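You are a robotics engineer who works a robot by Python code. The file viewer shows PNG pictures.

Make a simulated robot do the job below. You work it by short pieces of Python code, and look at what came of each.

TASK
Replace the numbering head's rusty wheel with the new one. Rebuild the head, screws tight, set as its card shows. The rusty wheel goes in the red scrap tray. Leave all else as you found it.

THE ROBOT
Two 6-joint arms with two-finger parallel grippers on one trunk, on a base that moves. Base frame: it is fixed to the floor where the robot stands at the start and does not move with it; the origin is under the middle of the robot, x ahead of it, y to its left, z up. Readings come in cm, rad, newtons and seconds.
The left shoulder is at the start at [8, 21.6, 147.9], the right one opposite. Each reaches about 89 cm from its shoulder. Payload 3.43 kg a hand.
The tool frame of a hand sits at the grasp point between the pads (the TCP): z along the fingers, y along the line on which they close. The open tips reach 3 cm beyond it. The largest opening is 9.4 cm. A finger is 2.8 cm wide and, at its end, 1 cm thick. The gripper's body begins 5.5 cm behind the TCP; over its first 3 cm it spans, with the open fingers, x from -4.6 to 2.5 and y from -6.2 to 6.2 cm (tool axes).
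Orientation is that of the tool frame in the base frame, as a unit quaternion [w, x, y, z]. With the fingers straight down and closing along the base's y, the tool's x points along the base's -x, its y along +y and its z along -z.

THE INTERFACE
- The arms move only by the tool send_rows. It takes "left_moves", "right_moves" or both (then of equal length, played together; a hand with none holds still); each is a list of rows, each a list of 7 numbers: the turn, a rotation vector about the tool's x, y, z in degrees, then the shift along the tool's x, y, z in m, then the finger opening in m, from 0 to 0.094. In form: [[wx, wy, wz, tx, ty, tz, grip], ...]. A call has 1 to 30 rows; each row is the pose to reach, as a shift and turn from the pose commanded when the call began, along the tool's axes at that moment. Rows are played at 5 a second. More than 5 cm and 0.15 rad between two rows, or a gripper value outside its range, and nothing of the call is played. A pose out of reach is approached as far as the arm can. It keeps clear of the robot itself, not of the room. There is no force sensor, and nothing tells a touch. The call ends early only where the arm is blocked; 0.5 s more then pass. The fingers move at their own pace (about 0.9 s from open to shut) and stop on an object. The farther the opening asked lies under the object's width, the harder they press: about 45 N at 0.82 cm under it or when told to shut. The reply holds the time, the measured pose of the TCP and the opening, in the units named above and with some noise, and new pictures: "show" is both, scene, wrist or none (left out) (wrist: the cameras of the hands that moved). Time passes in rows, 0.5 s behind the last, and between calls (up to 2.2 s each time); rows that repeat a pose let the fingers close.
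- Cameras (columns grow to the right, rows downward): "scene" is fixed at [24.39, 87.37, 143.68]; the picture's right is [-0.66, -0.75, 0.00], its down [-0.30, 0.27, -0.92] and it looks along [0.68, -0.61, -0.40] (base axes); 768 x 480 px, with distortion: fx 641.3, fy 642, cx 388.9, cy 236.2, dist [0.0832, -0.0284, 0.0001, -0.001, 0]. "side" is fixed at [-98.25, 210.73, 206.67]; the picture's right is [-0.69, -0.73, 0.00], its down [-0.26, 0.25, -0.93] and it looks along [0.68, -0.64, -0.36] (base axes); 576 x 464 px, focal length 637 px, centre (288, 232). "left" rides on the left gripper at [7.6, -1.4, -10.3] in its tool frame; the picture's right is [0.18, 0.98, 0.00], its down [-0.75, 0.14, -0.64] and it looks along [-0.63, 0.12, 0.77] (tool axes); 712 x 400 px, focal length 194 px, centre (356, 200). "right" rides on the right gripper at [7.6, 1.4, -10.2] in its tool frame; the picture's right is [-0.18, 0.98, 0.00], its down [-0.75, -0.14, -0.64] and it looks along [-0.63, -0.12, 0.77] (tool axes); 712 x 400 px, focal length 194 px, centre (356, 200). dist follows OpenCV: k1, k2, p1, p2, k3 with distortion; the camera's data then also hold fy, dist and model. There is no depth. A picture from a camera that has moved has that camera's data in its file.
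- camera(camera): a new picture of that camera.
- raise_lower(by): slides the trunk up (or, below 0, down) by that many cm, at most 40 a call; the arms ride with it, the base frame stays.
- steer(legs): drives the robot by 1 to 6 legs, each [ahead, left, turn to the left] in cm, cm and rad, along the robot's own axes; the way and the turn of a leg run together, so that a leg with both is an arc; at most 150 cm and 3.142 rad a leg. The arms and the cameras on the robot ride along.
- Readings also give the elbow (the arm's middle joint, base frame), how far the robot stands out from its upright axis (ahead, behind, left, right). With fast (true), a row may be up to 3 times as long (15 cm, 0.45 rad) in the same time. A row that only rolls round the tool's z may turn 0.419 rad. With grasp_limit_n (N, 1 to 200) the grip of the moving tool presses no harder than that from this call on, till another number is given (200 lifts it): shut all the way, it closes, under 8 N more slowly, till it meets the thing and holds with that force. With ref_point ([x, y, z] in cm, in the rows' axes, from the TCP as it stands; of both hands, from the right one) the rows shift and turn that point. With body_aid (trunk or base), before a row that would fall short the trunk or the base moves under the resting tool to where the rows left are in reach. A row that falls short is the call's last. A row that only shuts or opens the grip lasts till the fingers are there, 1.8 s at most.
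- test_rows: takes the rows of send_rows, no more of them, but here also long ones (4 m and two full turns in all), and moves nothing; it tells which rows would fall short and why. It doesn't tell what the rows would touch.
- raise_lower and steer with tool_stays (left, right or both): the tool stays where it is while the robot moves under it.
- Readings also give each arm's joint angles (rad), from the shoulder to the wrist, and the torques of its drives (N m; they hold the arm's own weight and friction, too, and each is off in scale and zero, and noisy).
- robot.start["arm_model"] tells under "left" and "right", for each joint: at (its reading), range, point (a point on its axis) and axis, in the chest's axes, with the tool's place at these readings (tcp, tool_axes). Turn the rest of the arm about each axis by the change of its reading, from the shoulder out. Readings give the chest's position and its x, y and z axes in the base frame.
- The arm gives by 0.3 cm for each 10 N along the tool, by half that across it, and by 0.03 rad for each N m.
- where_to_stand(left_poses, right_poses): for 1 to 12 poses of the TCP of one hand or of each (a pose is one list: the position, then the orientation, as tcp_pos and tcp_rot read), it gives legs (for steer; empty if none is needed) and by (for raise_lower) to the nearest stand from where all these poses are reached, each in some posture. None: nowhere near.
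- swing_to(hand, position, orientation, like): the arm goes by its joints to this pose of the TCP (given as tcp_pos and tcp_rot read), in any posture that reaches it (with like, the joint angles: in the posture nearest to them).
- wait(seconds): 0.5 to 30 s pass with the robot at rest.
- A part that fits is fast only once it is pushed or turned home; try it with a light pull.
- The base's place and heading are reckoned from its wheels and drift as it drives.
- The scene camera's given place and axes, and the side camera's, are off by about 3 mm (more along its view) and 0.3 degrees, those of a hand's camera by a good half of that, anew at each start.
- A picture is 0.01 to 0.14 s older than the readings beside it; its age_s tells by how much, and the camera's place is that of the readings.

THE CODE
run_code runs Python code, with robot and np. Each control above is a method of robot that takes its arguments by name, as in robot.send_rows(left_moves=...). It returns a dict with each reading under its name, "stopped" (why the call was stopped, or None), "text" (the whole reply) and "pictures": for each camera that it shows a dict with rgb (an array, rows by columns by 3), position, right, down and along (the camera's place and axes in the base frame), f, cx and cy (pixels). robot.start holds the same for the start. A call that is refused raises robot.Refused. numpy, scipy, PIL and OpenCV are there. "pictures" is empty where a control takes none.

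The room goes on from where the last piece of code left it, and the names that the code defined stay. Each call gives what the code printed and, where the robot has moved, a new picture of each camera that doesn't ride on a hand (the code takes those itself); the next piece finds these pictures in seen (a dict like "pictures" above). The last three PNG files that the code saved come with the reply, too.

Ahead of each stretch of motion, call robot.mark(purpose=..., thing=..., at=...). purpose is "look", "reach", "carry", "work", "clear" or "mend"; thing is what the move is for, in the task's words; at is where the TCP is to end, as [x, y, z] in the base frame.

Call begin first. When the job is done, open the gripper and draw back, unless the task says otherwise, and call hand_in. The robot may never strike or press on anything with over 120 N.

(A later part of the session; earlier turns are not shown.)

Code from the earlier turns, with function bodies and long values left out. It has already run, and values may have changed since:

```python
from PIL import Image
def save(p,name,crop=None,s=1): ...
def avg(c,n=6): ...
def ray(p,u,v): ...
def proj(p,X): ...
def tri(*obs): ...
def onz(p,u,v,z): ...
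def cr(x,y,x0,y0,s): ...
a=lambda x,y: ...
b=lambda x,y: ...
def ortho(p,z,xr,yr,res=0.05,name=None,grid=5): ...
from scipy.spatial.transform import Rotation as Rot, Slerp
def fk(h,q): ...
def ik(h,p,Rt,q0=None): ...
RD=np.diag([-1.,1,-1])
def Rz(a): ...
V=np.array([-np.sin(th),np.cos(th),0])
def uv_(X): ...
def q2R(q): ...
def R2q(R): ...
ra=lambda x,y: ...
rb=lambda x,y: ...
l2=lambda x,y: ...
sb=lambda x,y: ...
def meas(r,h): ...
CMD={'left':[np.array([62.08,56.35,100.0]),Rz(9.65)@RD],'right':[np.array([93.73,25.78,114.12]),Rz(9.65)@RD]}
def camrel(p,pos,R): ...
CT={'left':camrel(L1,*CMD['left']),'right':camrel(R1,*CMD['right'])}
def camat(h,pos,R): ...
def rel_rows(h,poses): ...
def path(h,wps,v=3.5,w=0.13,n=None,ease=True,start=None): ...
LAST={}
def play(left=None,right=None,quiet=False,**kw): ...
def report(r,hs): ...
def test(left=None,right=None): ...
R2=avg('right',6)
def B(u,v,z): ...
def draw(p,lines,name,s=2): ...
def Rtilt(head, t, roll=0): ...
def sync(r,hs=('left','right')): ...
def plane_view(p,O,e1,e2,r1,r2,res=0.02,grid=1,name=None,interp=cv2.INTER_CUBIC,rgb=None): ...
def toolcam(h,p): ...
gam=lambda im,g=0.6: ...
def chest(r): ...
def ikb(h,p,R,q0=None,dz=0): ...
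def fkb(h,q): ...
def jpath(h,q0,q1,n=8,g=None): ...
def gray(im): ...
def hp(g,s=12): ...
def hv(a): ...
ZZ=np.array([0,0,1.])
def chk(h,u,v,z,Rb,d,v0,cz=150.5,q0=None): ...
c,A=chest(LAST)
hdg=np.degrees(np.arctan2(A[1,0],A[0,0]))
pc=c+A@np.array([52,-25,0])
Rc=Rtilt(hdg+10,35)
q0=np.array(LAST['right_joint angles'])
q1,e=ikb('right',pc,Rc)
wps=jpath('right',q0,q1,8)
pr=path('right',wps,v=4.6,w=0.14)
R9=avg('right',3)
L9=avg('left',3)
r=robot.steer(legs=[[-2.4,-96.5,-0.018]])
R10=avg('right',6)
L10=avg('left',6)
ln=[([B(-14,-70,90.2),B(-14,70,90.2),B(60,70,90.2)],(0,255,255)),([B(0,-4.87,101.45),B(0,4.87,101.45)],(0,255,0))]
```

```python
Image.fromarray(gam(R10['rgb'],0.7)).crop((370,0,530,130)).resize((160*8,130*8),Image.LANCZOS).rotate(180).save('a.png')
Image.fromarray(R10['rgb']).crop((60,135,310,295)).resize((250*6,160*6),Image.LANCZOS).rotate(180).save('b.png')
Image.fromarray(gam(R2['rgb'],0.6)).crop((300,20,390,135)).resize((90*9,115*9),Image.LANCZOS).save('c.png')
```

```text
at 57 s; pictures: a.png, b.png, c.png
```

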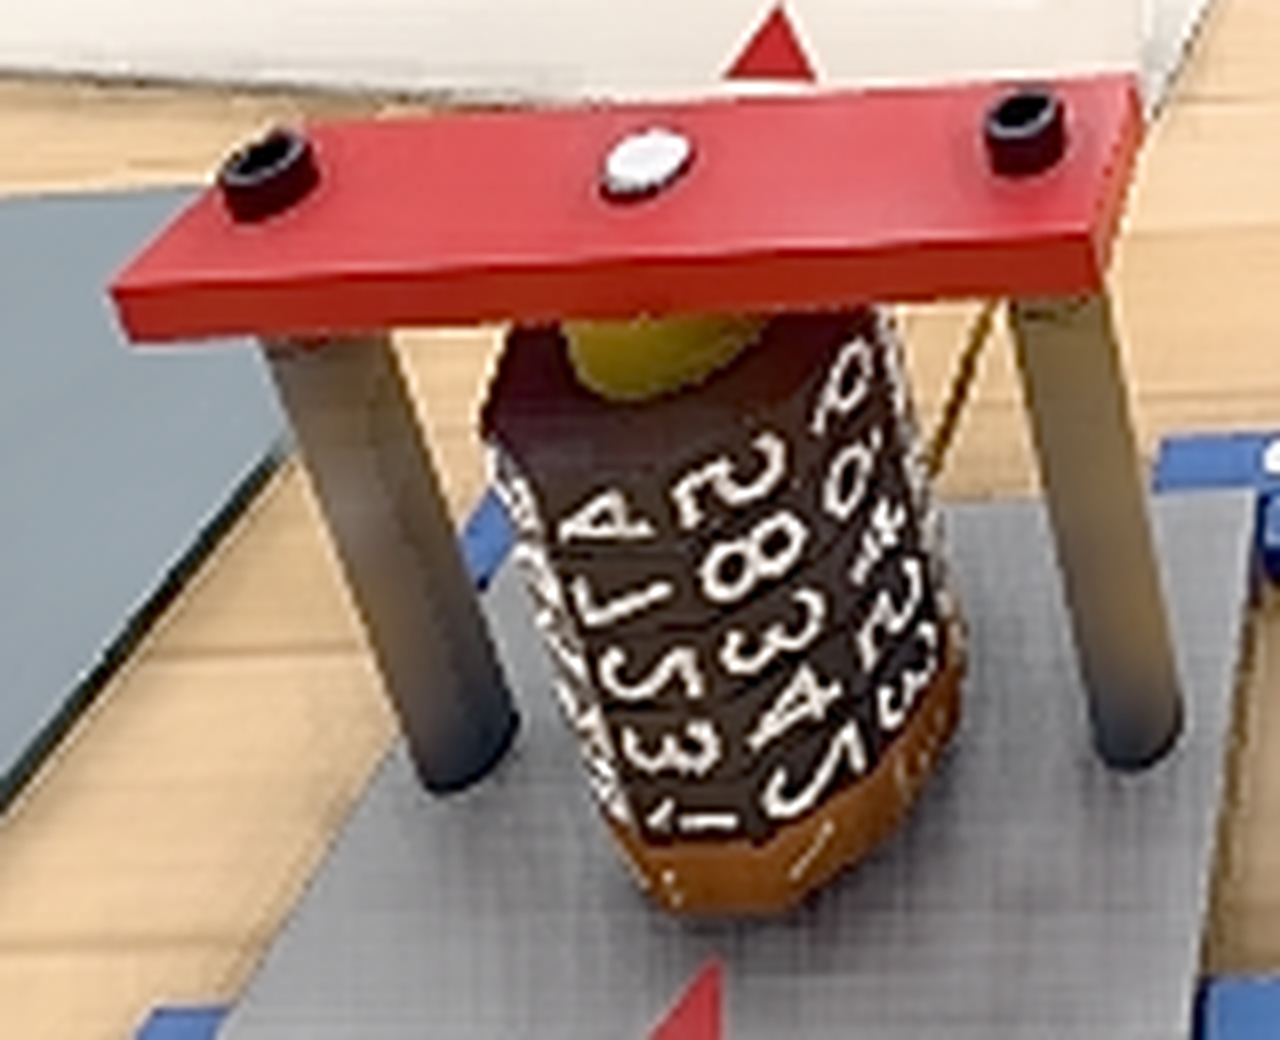

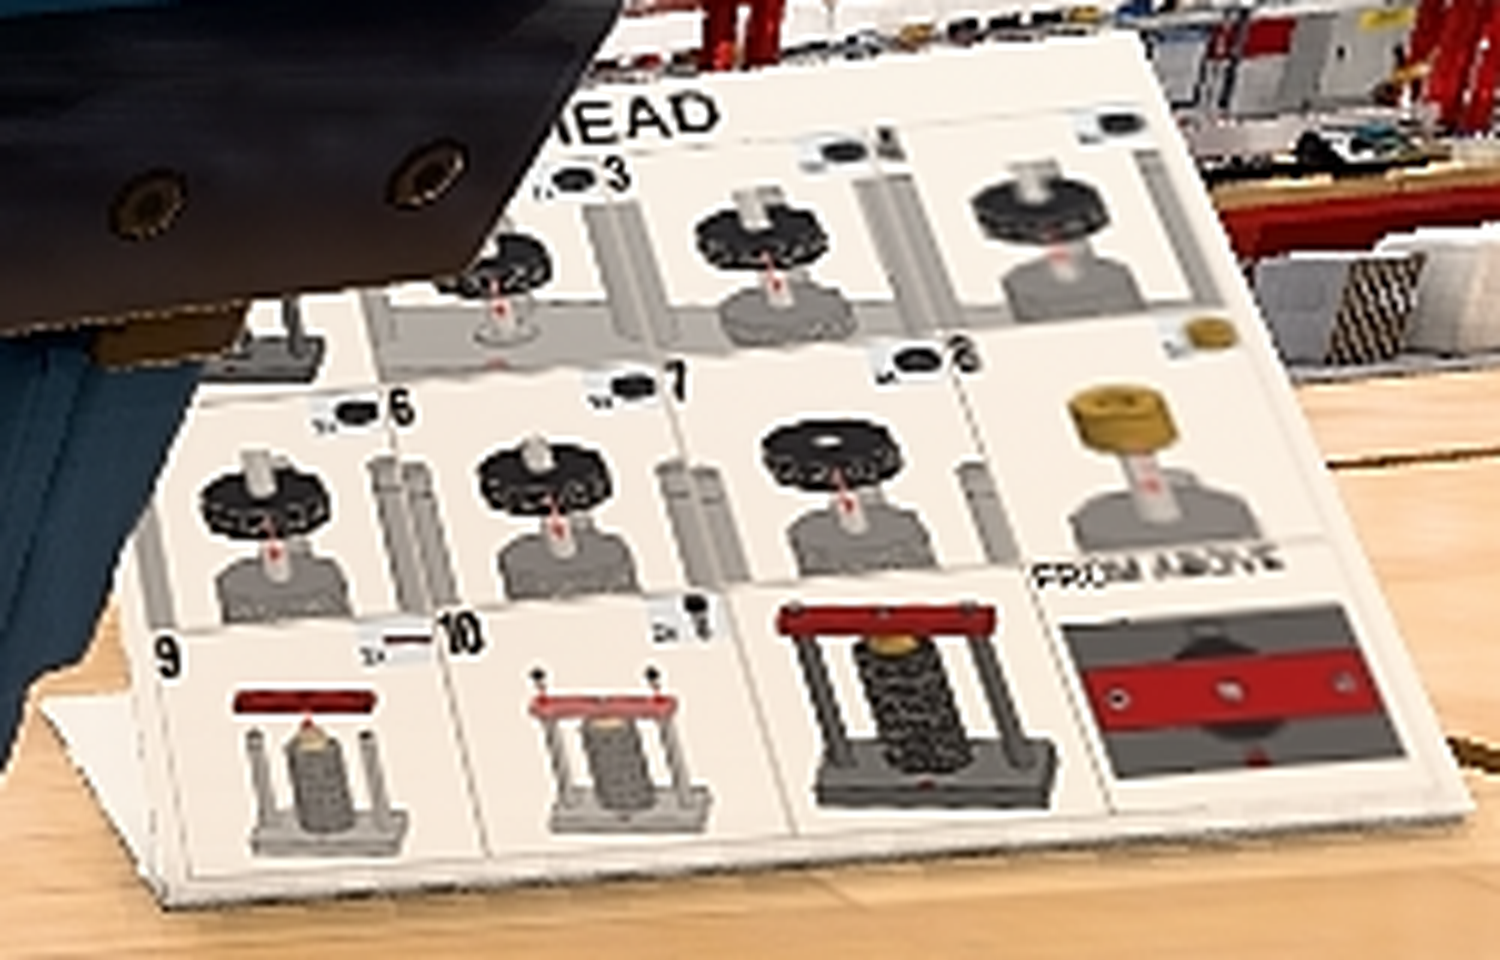

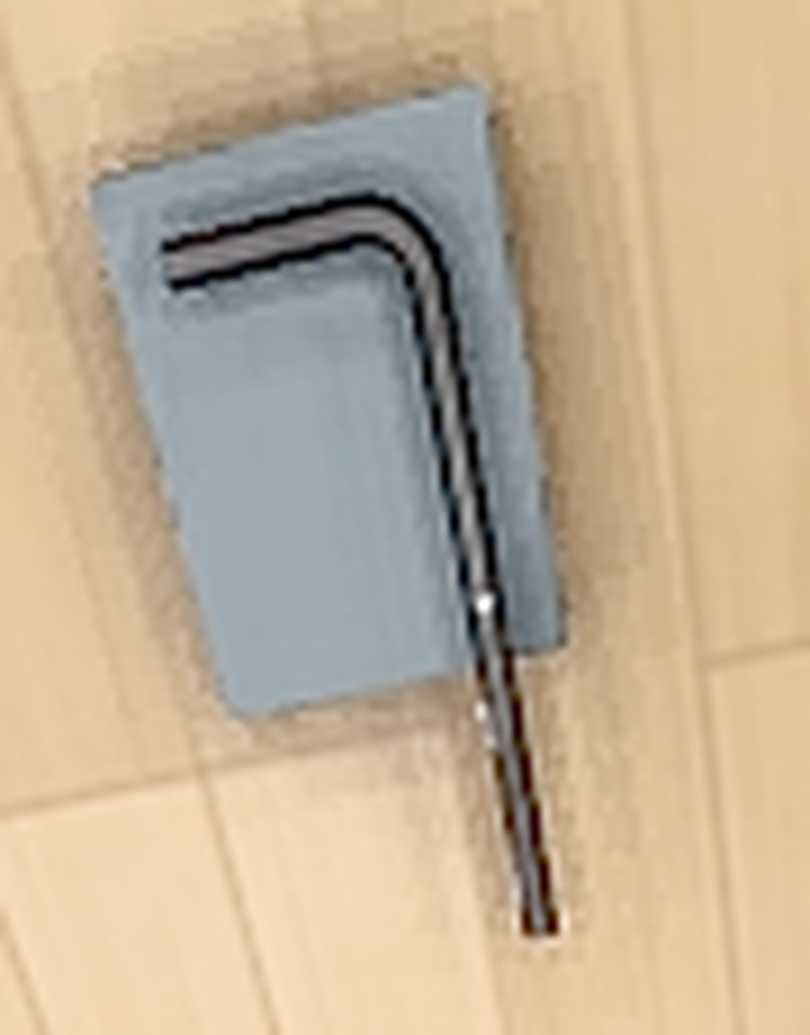

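```python
r10=lambda x,y:(R10,*cr(1280-x,1040-y,370,0,8))
sh=onz(*r10(648,158),101.2); sl=onz(*r10(265,160),101.5); sr=onz(*r10(1024,108),101.5)
print(sh,sl,sr,np.degrees(np.arctan2(*(sl-sr)[[1,0]]))-90,np.linalg.norm(sl-sr))
H0=np.array([sh[0],sh[1],0]); TH=10.2
hs=TH+118; Rs=Rtilt(hs,35); Wd=B(-7,-21,0); gs=Wd-0.9*hv(hs)+93.5*ZZ
print(ikb('right',gs,Rs,LAST['right_joint angles']))
pr=path('right',[(gs+np.array([0,0,8.])+1.5*V,Rtilt(hs-22,35)),(gs+2*ZZ,Rs),(gs,Rs,None,0.8)],v=3.5,w=0.135); print(len(pr)); test(right=pr)
robot.mark(purpose="carry",thing="new wheel",at=[float(x) for x in gs.round(1)])
r=play(right=pr)
R11=avg('right',4); save(gam(R11['rgb'],0.7),'a.png',s=2)
```

```text
[ 85.96  30.08 101.2 ] [ 85.04  34.97 101.5 ] [ 86.99  25.36 101.5 ] 11.470360237406439 9.805845195596346
(array([ 0.501,  0.56 ,  0.   ,  0.769,  0.343, -1.838, -2.537]), 0.0)
18
right hand would fall short: row 12 (row 12: joint 5 at its end (1 is at the shoulder); short by 1.1 cm and 0.122 rad; another posture of the arm reaches the last pose; with body_aid the robot looks for a place from which the rows are in reach)
right t 59.7 pos [ 83.2    9.38 101.97] err [-0.15  1.91  8.47] rot err [  0.1   0.  -26.8] grip 4.66 
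   q [0.539, 0.335, 0.0, 1.401, 0.578, -2.011, -1.93] tau [0.2, 13.77, -0.43, 5.68, 0.57, 0.03, 0.07] chest z 150.11
at 60 s; pictures: scene, side, a.png
```

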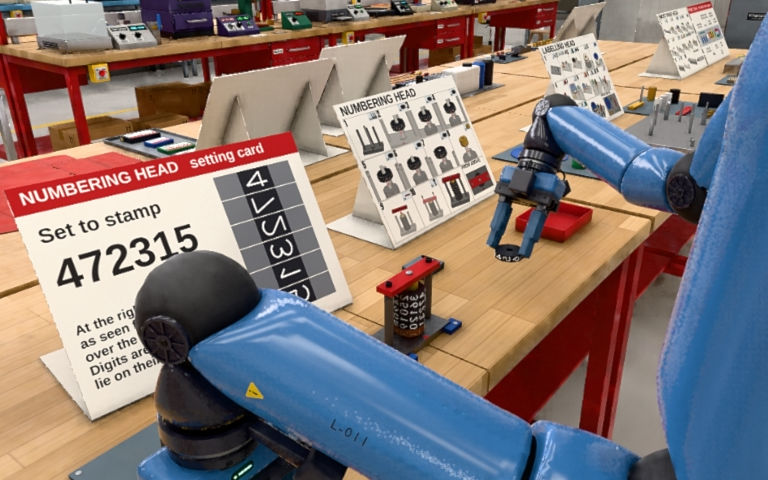

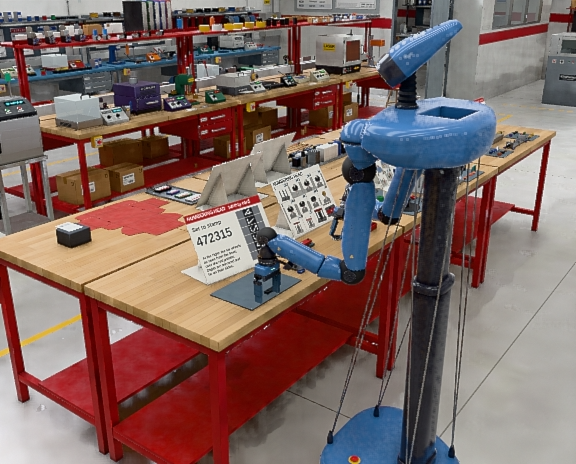

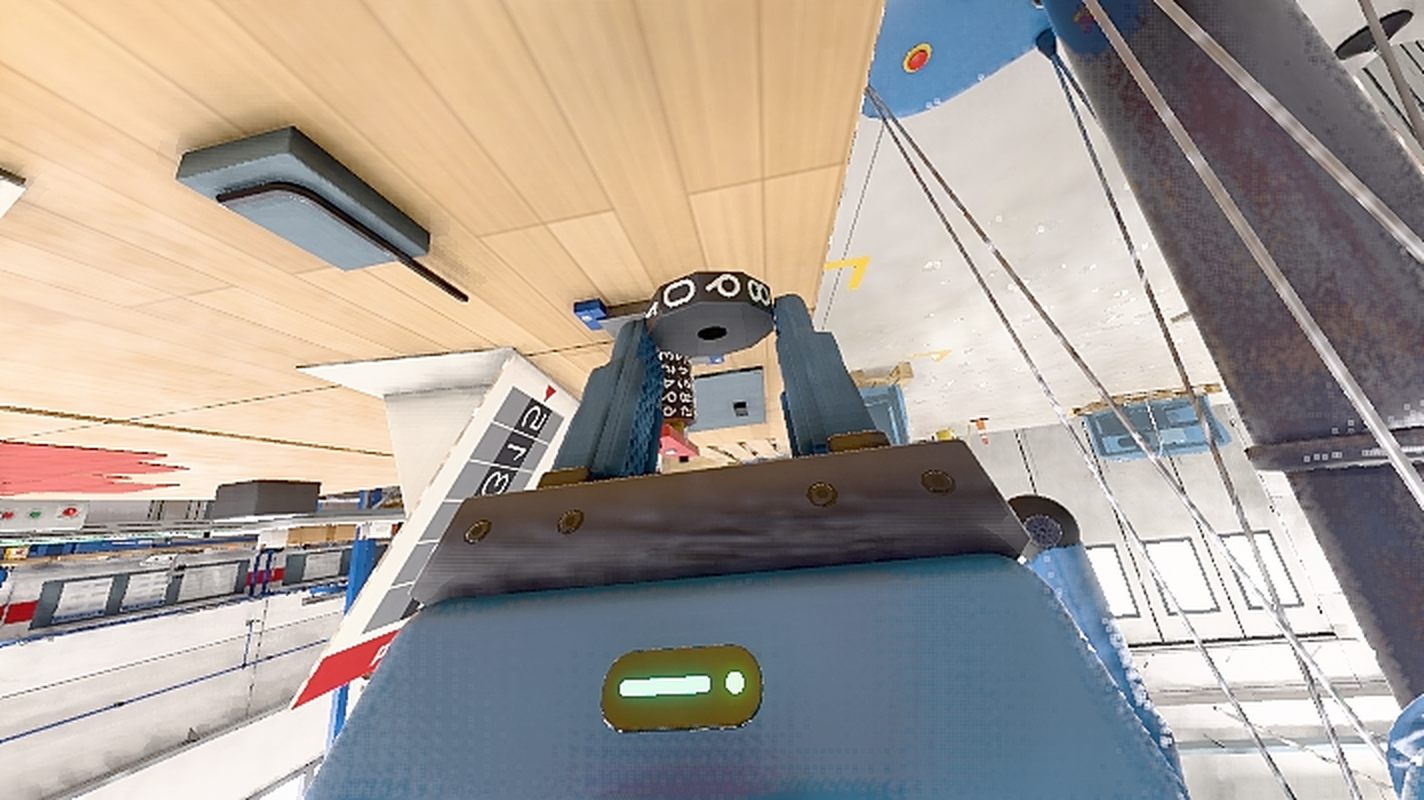

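```python
print(r['text'][:400])
def ok(left=None,right=None):
    args={h+'_moves':rel_rows(h,x if len(x)<=30 else [x[i] for i in np.linspace(0,len(x)-1,30).round().astype(int)]) for h,x in (('left',left),('right',right)) if x}
    if len(args)==2:
        n=max(len(a) for a in args.values()); args={k:a+[a[-1]]*(n-len(a)) for k,a in args.items()}
    t=robot.test_rows(**args)['text']
    if 'every row is in reach' not in t: print('TEST:',t); return False
    return True
def go(left=None,right=None,**kw):
    if not ok(left,right): raise RuntimeError('not in reach')
    r=play(left,right,**kw)
    if 'short' in r['text']: print(r['text'][:300])
    return r
sync(r,['right'])
pr=path('right',[(gs+4.5*ZZ+0.5*V,Rtilt(hs-17,35)),(gs+1.5*ZZ,Rs)],v=2.0,w=0.12); print(len(pr))
r=go(right=pr)
```

```text
time_s: 59.7
left_tcp_pos: [59.24, 72.87, 102.29]
left_tcp_rot: [0.0, -0.099, 0.995, 0.001]
left_gripper_width: 9.39
left_joint angles: [0.361, -0.072, 0.0, 2.053, -0.002, -1.979, -0.363]
left_joint torques: [0.0, 6.5, -0.26, 6.87, -0.02, -0.11, 0.06]
left_elbow: [33.0, 56.5, 113.97]
right_tcp_pos: [83.2, 9.38, 101.97]
right_tcp_rot: [-0.191, 0.738, -0.604, -0.233]
right_gripper_width: 4.66
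right_
7
right t 61.7 pos [83.3   7.47 95.15] err [-0.05  0.    0.15] rot err [ 0.1 -0.1  0.2] grip 4.66 
   q [0.499, 0.524, 0.0, 0.888, 0.354, -1.915, -2.508] tau [0.64, 16.63, -0.78, 4.69, 0.41, -0.47, -0.04] chest z 150.11
at 62 s; pictures: scene, side
```

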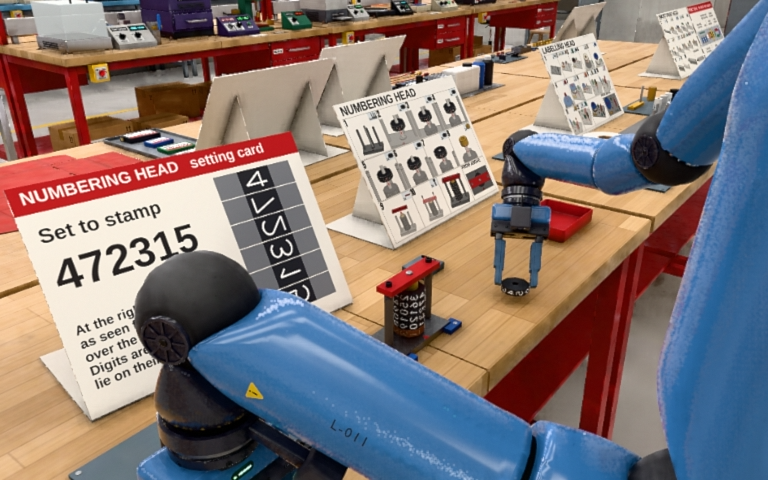

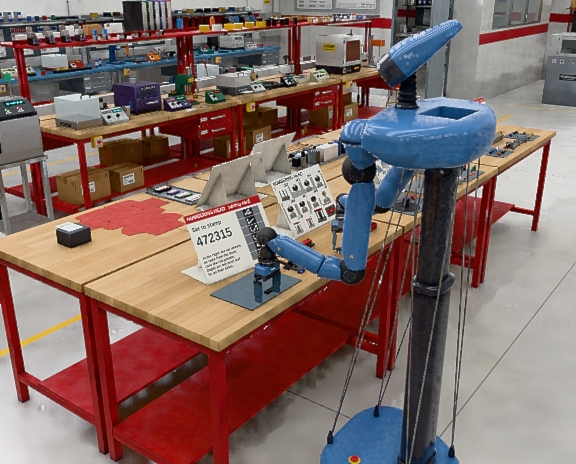

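```python
pr=path('right',[(gs-0.2*ZZ,Rs)],v=0.7)
r=go(right=pr)
R12=avg('right',4)
robot.mark(purpose="clear",thing="new wheel",at=[float(x) for x in gs.round(1)])
r=go(right=[(CMD['right'][0],Rs,6.0)])
R13=avg('right',4)
Image.fromarray(np.hstack([gam(R12['rgb'],0.7)[110:210,290:420],gam(R13['rgb'],0.7)[110:210,290:420]])).resize((260*6,600),Image.LANCZOS).save('a.png')
save(gam(R13['rgb'],0.7),'b.png',s=2)
# key
k10=lambda x,y:(R10,*cr(x,y,0,0,2)); k11=lambda x,y:(R11,*cr(x,y,0,0,2))
print('tip',tri(k10(657,216),k11(467,299))); print('short tip',tri(k10(547,251),k11(218,197)))
print('pad',tri(k10(608,206),k11(430,233)),tri(k10(518,210),k11(293,153)))
```

```text
right t 62.8 pos [83.32  7.47 93.54] err [-0.03  0.    0.24] rot err [-0.  -0.   0.1] grip 4.66 
   q [0.499, 0.548, 0.0, 0.794, 0.347, -1.848, -2.532] tau [-0.38, 15.79, -0.45, 3.77, 0.19, -0.18, -0.04] chest z 150.11
right t 63.8 pos [83.34  7.47 93.51] err [-0.01  0.    0.21] rot err [ 0.1 -0.1  0. ] grip 5.97 
   q [0.499, 0.55, 0.0, 0.791, 0.346, -1.847, -2.532] tau [0.57, 15.34, -0.65, 4.91, 0.25, -0.47, -0.06] chest z 150.11
tip (array([97.28, 19.61, 91.87]), [0.16, 0.16])
short tip (array([102.16,  10.9 ,  91.98]), [0.15, 0.15])
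pad (array([97.56, 15.88, 90.43]), [0.64, 0.64]) (array([98.17,  9.55, 91.52]), [0.17, 0.17])
at 64 s; pictures: scene, side, a.png, b.png
```

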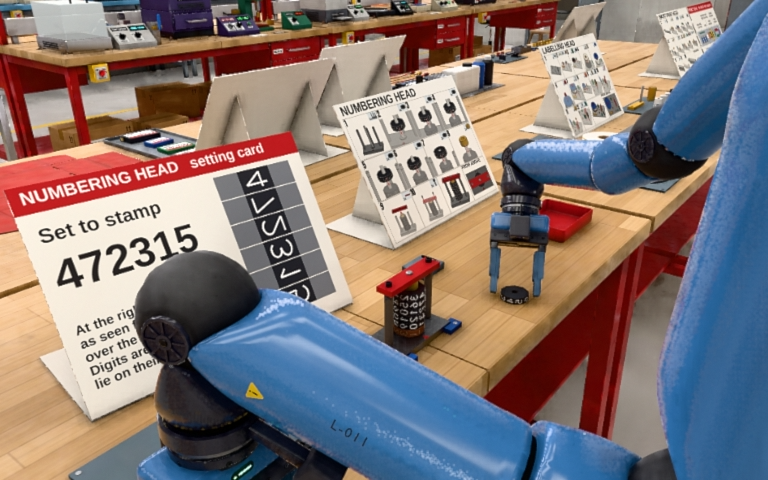

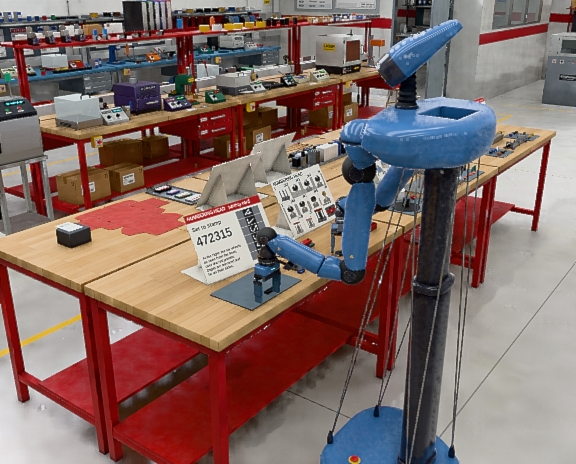

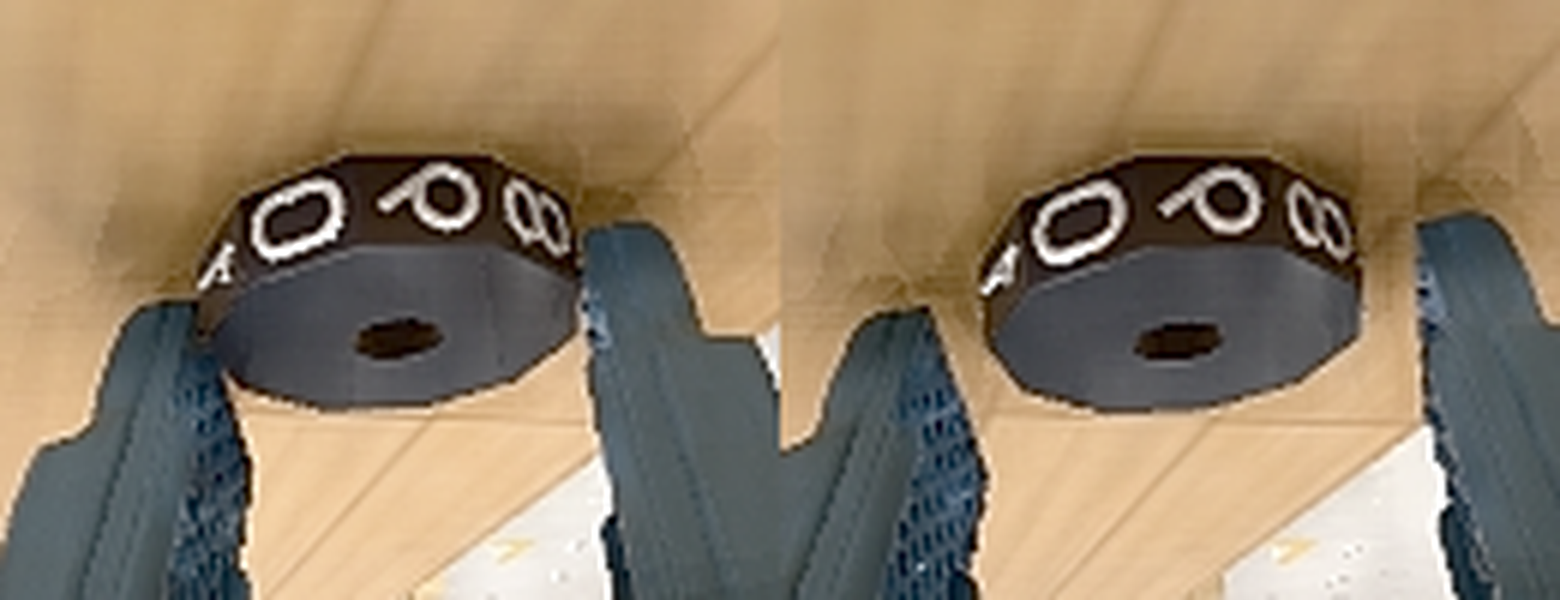

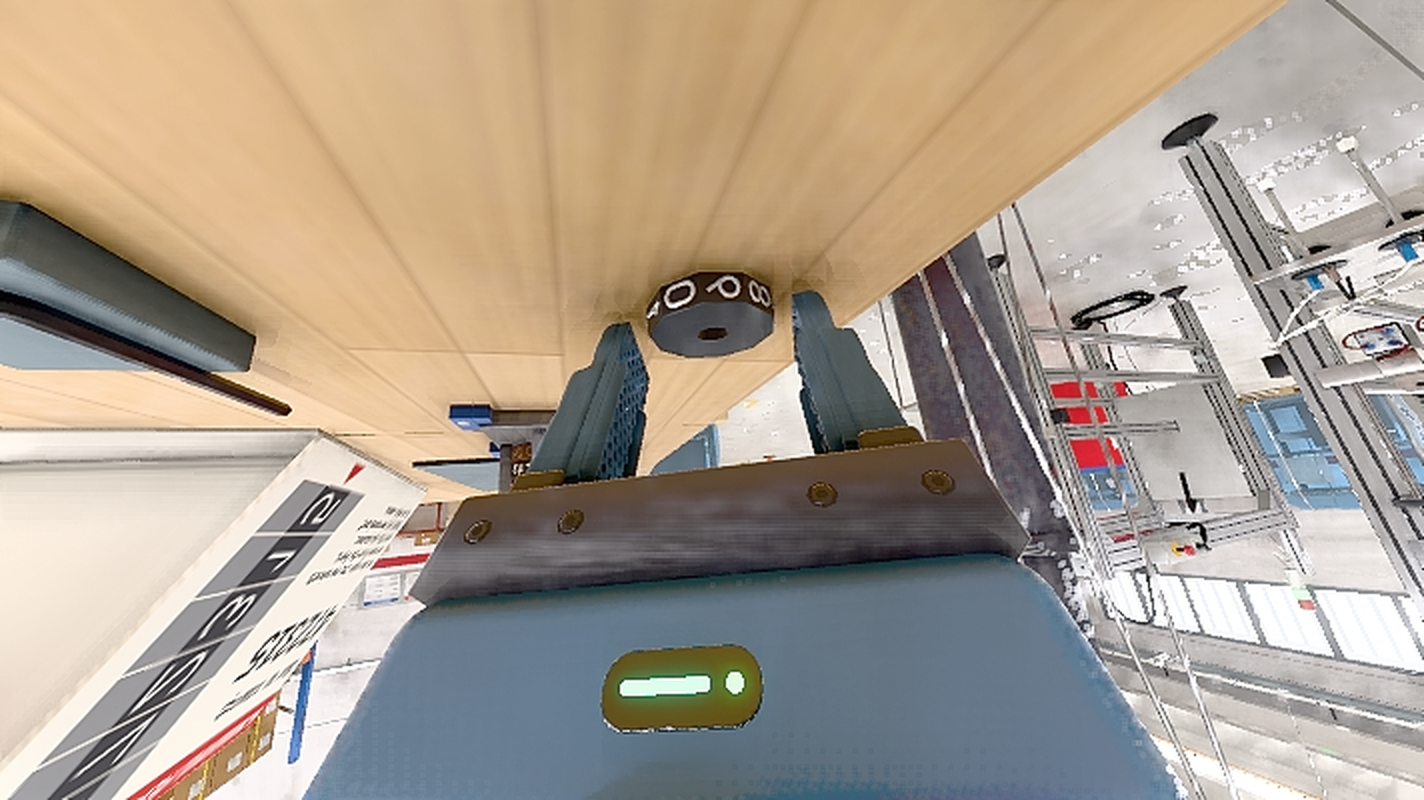

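```python
def Rax(ax,deg): return Rot.from_rotvec(np.array(ax,float)/np.linalg.norm(ax)*np.radians(deg)).as_matrix()
TH=10.8; U=hv(TH); V=hv(TH+90)
Rk=Rax(V,-30)@Rz(TH+90)@RD; print(Rk.round(2))
ktip=np.array([97.28,19.61,91.87]); kg=ktip-1.5*V-2.4*Rk[:,2]
print(ikb('right',kg,Rk,LAST['right_joint angles']))
p0=CMD['right'][0]
pr=path('right',[(p0+3*ZZ-0.5*hv(hs),Rtilt(hs-4,33),6.0),(0.5*(p0+kg)+5.5*ZZ-1.5*U,Rax(V,-15)@Rtilt(TH+103,16),4.0),(kg-3.5*Rk[:,2],Rk,2.0)],v=3.2,w=0.12); print(len(pr))
robot.mark(purpose="reach",thing="hex key",at=[float(x) for x in kg.round(1)])
r=go(right=pr)
R14=avg('right',6); save(gam(R14['rgb'],0.7),'a.png',s=2); save(gam(R14['rgb'],0.7),'b.png',(280,30,420,200),6)
```

```text
[[ 0.19 -0.85  0.49]
 [-0.98 -0.16  0.09]
 [-0.   -0.5  -0.87]]
(array([ 0.149,  0.293,  0.   ,  1.244,  0.082, -1.019, -1.736]), 0.0)
11
right t 67.1 pos [94.54 17.83 97.27] err [-0.12  0.25  0.29] rot err [ 0.4 -0.2 -0. ] grip 2.05 
   q [0.15, 0.229, 0.0, 1.433, 0.082, -1.141, -1.724] tau [-0.29, 13.69, -0.53, 6.8, -0.22, 0.82, 0.0] chest z 150.11
at 67 s; pictures: scene, side, a.png, b.png
```

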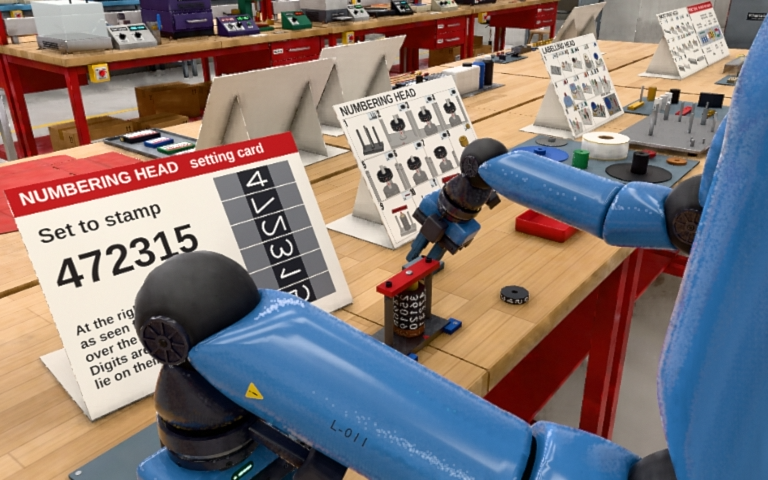

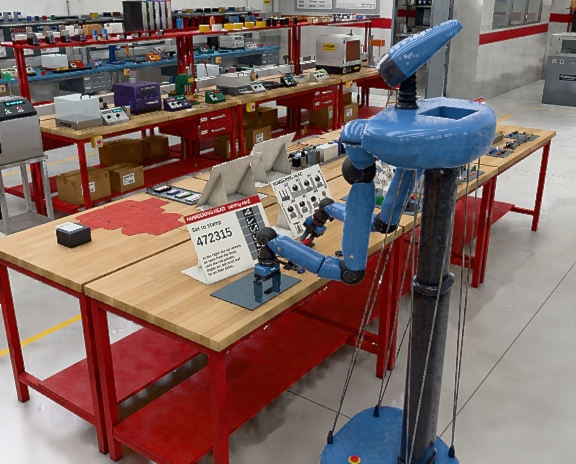

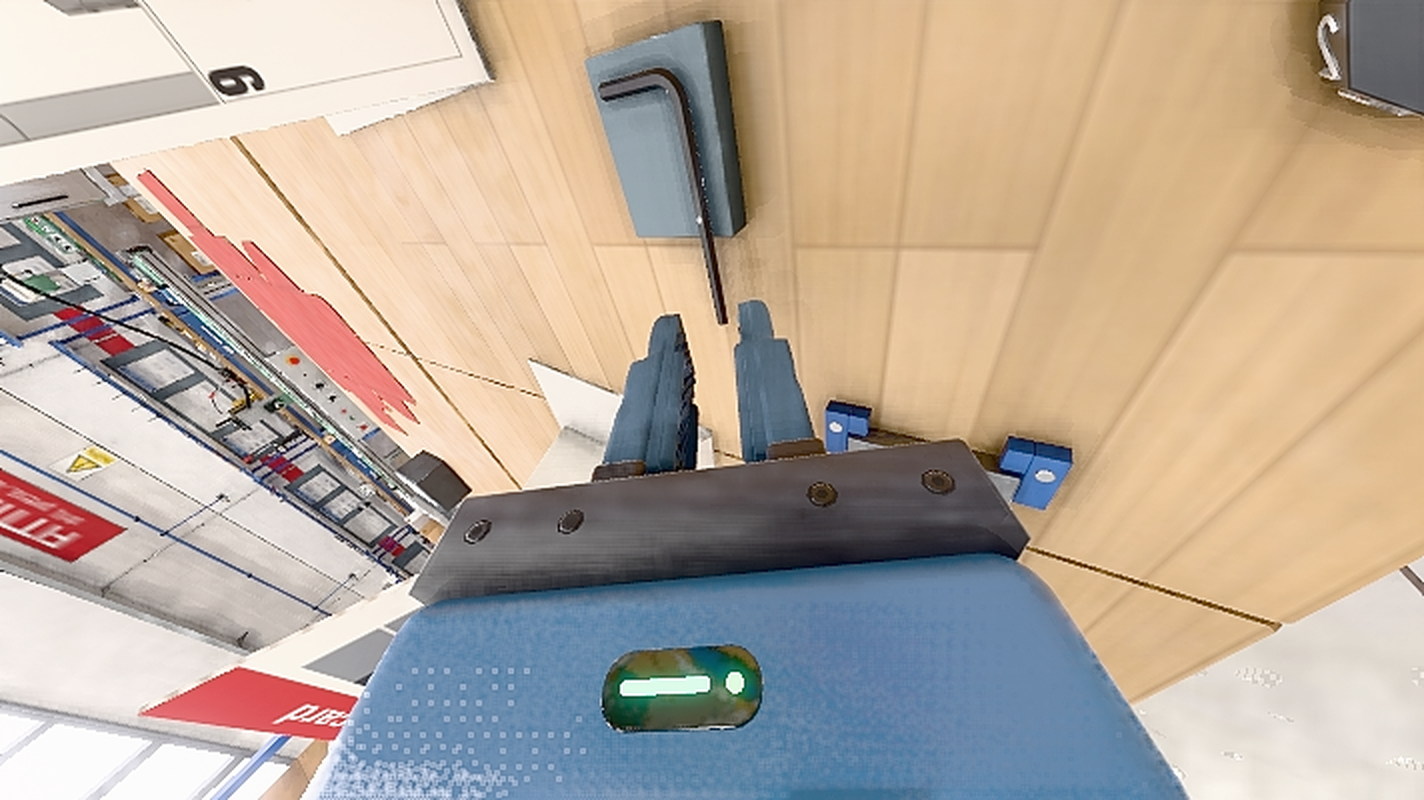

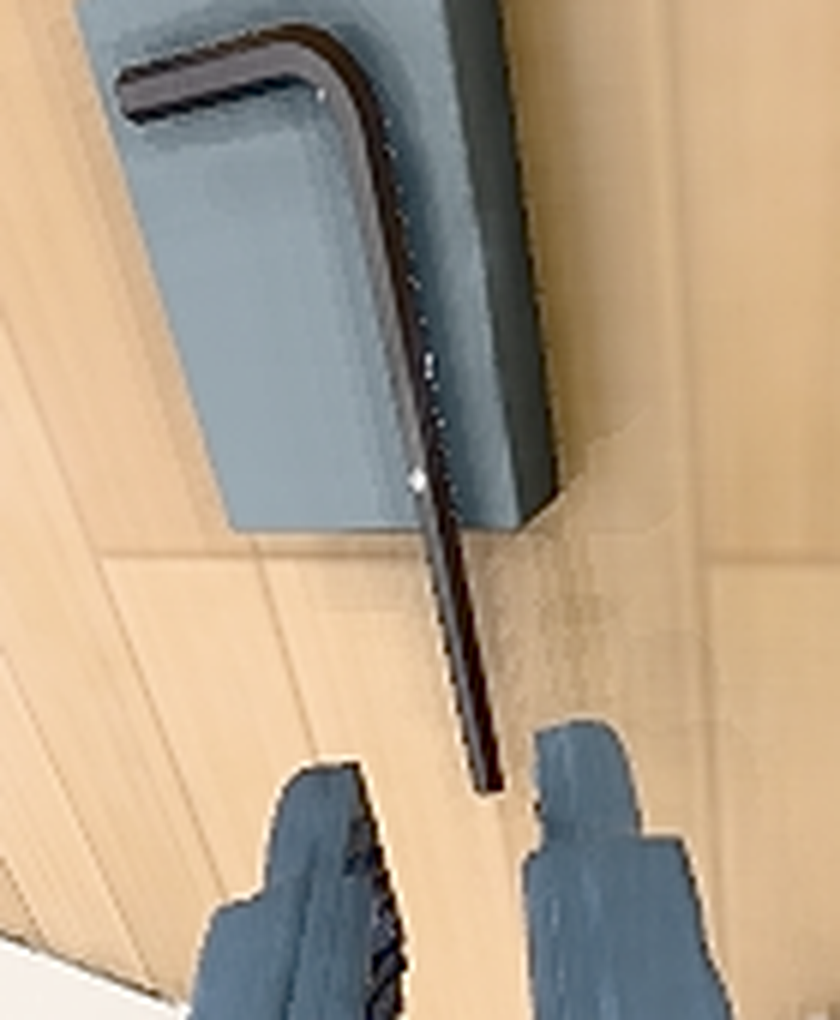

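```python
def onplane(p,u,v,P0,n):
    o,d=ray(p,u,v); return (o+d*((np.array(P0)-o)@n)/(d@n)).round(2)
def getCT(h):
    # mount as stated, from the last reading and the last picture
    p=robot.camera(camera=h)['pictures'][h]; return camrel(p,*meas(LAST,h))
print(getCT('right'))
c=CT['right']
for n,px in [('2.05 -y',cr(358,763,280,30,6)),('2.05 +y',cr(537,733,280,30,6)),('6.19 -y',cr(345,611,256,60,6)),('6.19 +y',cr(853,522,256,60,6)),('6.19 -y far',cr(404,775,256,60,6)),('9.4 -y',cr(587,330,0,0,2)),('9.4 +y',cr(840,287,0,0,2)),('9.4 -y far',cr(610,380,0,0,2))]:
    print(n,onplane(c,*px,[-1.4 if 'far' in n else 1.4,0,0],np.array([1.,0,0])))
k14=lambda x,y:(R14,*cr(x,y,280,30,6)); k13=lambda x,y:(R13,*cr(x,y,0,0,2))
print('tip',tri(k14(489,790),k11(467,299),k13(289,410)),tri(k14(489,790),k10(657,216)))
for z in (91.8,92.0): print(onz(*k14(489,790),z),onz(*k14(368,160),z),onz(*k14(120,97),z),onz(*k14(270,56),z))
print('pad',tri(k14(518,528),k11(430,233),k13(256,333)),tri(k14(233,529),k11(346,270)),'foot',tri(k14(560,492),k11(429,252),k13(249,371)))
```

```text
{'position': array([  7.65331371,   1.30297822, -10.09047258]), 'right': array([-0.18256684,  0.98327023, -0.00151079]), 'down': array([-0.75453229, -0.14116456, -0.64086876]), 'along': array([-0.63037503, -0.11589211,  0.76774454]), 'f': 194.2, 'cx': 356.0, 'cy': 200.0}
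2.05 -y [ 1.4  -0.93  2.4 ]
2.05 +y [1.4  1.22 2.38]
6.19 -y [ 1.4  -2.88  2.38]
6.19 +y [1.4  3.22 2.41]
6.19 -y far [-1.4  -3.05  2.8 ]
9.4 -y [ 1.4  -4.43  2.42]
9.4 +y [1.4  4.69 2.37]
9.4 -y far [-1.4  -4.72  3.1 ]
tip (array([97.18, 19.61, 91.75]), [0.1, 0.01, 0.09]) (array([97.28, 19.57, 91.96]), [0.11, 0.11])
[97.26 19.58 91.8 ] [98.77 11.64 91.8 ] [102.29  11.23  91.8 ] [99.98 10.77 91.8 ]
[97.15 19.43 92.  ] [98.63 11.61 92.  ] [102.1  11.2  92. ] [99.83 10.75 92.  ]
pad (array([97.54, 16.35, 89.67]), [0.33, 0.17, 0.25]) (array([101.9 ,  16.52,  91.42]), [0.03, 0.03]) foot (array([96.51, 14.93, 91.69]), [0.2, 0.13, 0.16])
at 67 s; pictures: none, as the robot has not moved
```

```python
CM={h:dict(CT[h]) for h in CT}
CM['right']['position']=np.array([7.74,1.32,-10.23])
def mkcam(h,pos,R,rgb=None):
    c=CM[h]; return dict(position=pos+R@c['position'],right=R@c['right'],down=R@c['down'],along=R@c['along'],f=c['f'],cx=c['cx'],cy=c['cy'],rgb=rgb,tcp=pos,R=R,hand=h)
STATED={'left':[],'right':[]}
def shot(h,n=6):
    p=avg(h,n); pos,R=meas(LAST,h); STATED[h].append(camrel(p,pos,R)); c=mkcam(h,pos,R,p['rgb']); c['stated']=p; c['grip']=LAST[h+'_gripper_width']; return c
R14c=mkcam('right',*meas(LAST,'right'),R14['rgb'])
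ktip=onz(R14c,*cr(489,790,280,30,6),91.9); kb=onz(R14c,*cr(368,160,280,30,6),91.9); print(ktip,kb,np.degrees(np.arctan2(*(ktip-kb)[[1,0]]))-90)
sync(LAST,['right'])
kg=ktip-1.5*V-2.4*Rk[:,2]; KEYHOME=(kg.copy(),Rk.copy())
pr=path('right',[(kg-1.0*Rk[:,2],Rk,1.7),(kg,Rk,1.6,0.7)],v=1.5)
r=go(right=pr); R15=shot('right',4)
save(gam(R15['rgb'],0.7),'a.png',(280,10,420,200),5)
```

```text
[97.26 19.54 91.9 ] [98.74 11.57 91.9 ] 10.519791560304839
right t 68.6 pos [96.5  17.73 93.82] err [ 0.14 -0.11 -0.16] rot err [-0.4 -0.   0. ] grip 1.66 
   q [0.152, 0.297, 0.0, 1.232, 0.079, -1.012, -1.74] tau [0.27, 13.13, -0.22, 6.47, -0.15, 0.91, -0.02] chest z 150.11
at 69 s; pictures: scene, side, a.png
```

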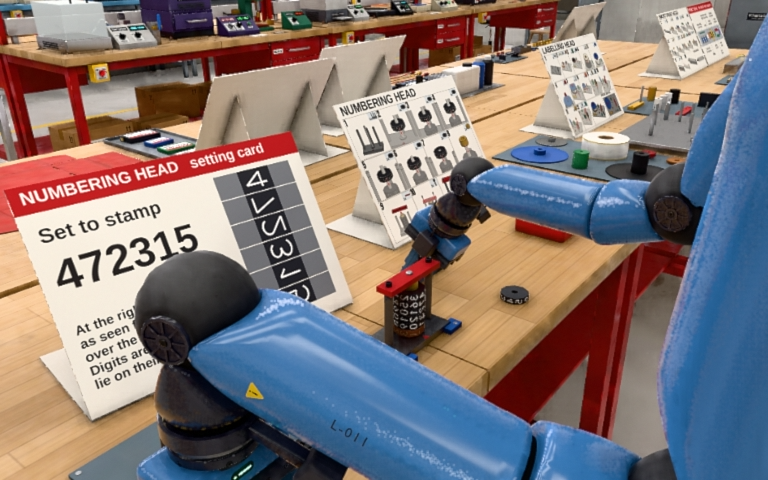

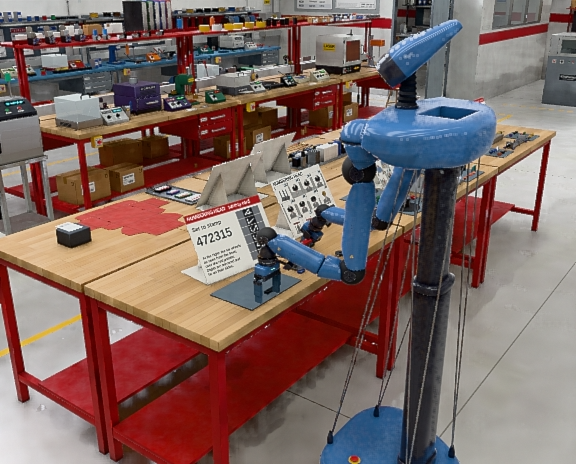

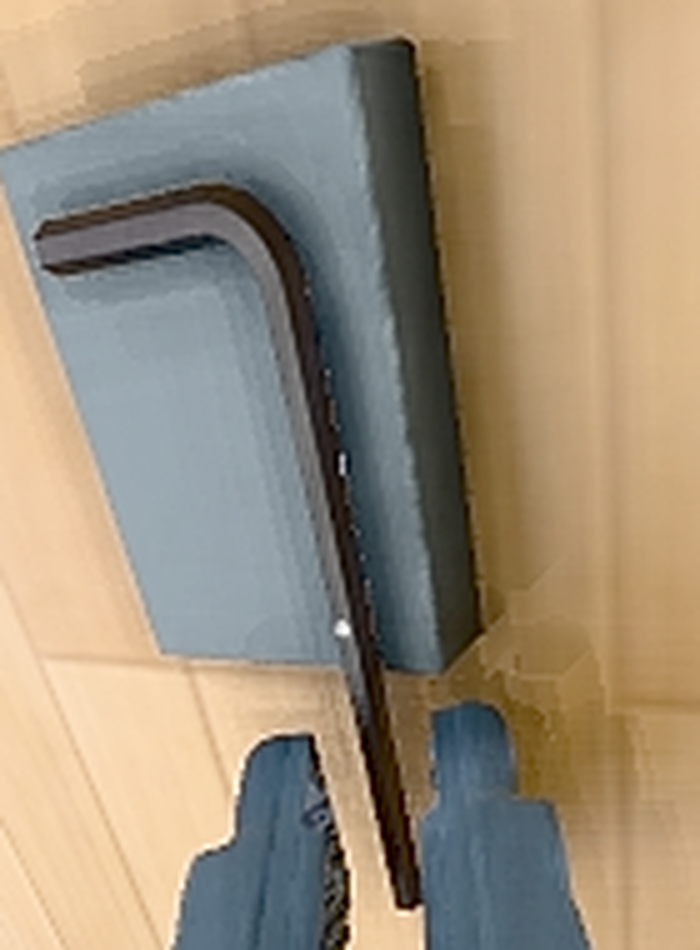

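```python
def totool(c,X): return (c['R'].T@(np.array(X)-c['tcp'])).round(2)
k15=lambda x,y:(R15,*cr(x,y,280,10,5))
print(totool(R15,onz(*k15(409,905),91.9)),totool(R15,onz(*k15(295,330),91.9)), tri(k15(37,247),(R14c,*cr(118,97,280,30,6)),k11(218,197)))
r=go(right=[(CMD['right'][0],Rk,0)])
R16=shot('right',4)
robot.mark(purpose="carry",thing="hex key",at=[float(x) for x in (kg+3*ZZ).round(1)])
r=go(right=path('right',[(kg+3*ZZ-0.5*U,Rk)],v=1.6))
R17=shot('right',6)
Image.fromarray(np.hstack([gam(R16['rgb'],0.7)[10:200,270:410],gam(R17['rgb'],0.7)[10:200,270:410]])).resize((280*5,950),Image.LANCZOS).save('a.png')
```

```text
[-1.59 -0.01  2.21] [6.35 0.09 2.21] (array([102.58,  11.22,  91.57]), [0.04, 0.03, 0.07])
right t 69.3 pos [96.43 17.47 93.76] err [ 0.07 -0.37 -0.22] rot err [-0.4 -0.   0. ] grip 0.37 
   q [0.152, 0.295, 0.0, 1.234, 0.079, -1.012, -1.742] tau [0.55, 13.15, -0.35, 6.14, 0.01, 0.88, 0.02] chest z 150.11
right t 70.4 pos [95.84 17.39 96.58] err [-0.03 -0.36 -0.4 ] rot err [-0.4 -0.   0. ] grip 0.38 
   q [0.155, 0.269, 0.0, 1.367, 0.077, -1.117, -1.735] tau [-0.67, 13.98, -1.01, 6.3, -0.01, 0.83, 0.0] chest z 150.11
at 70 s; pictures: scene, side, a.png
```

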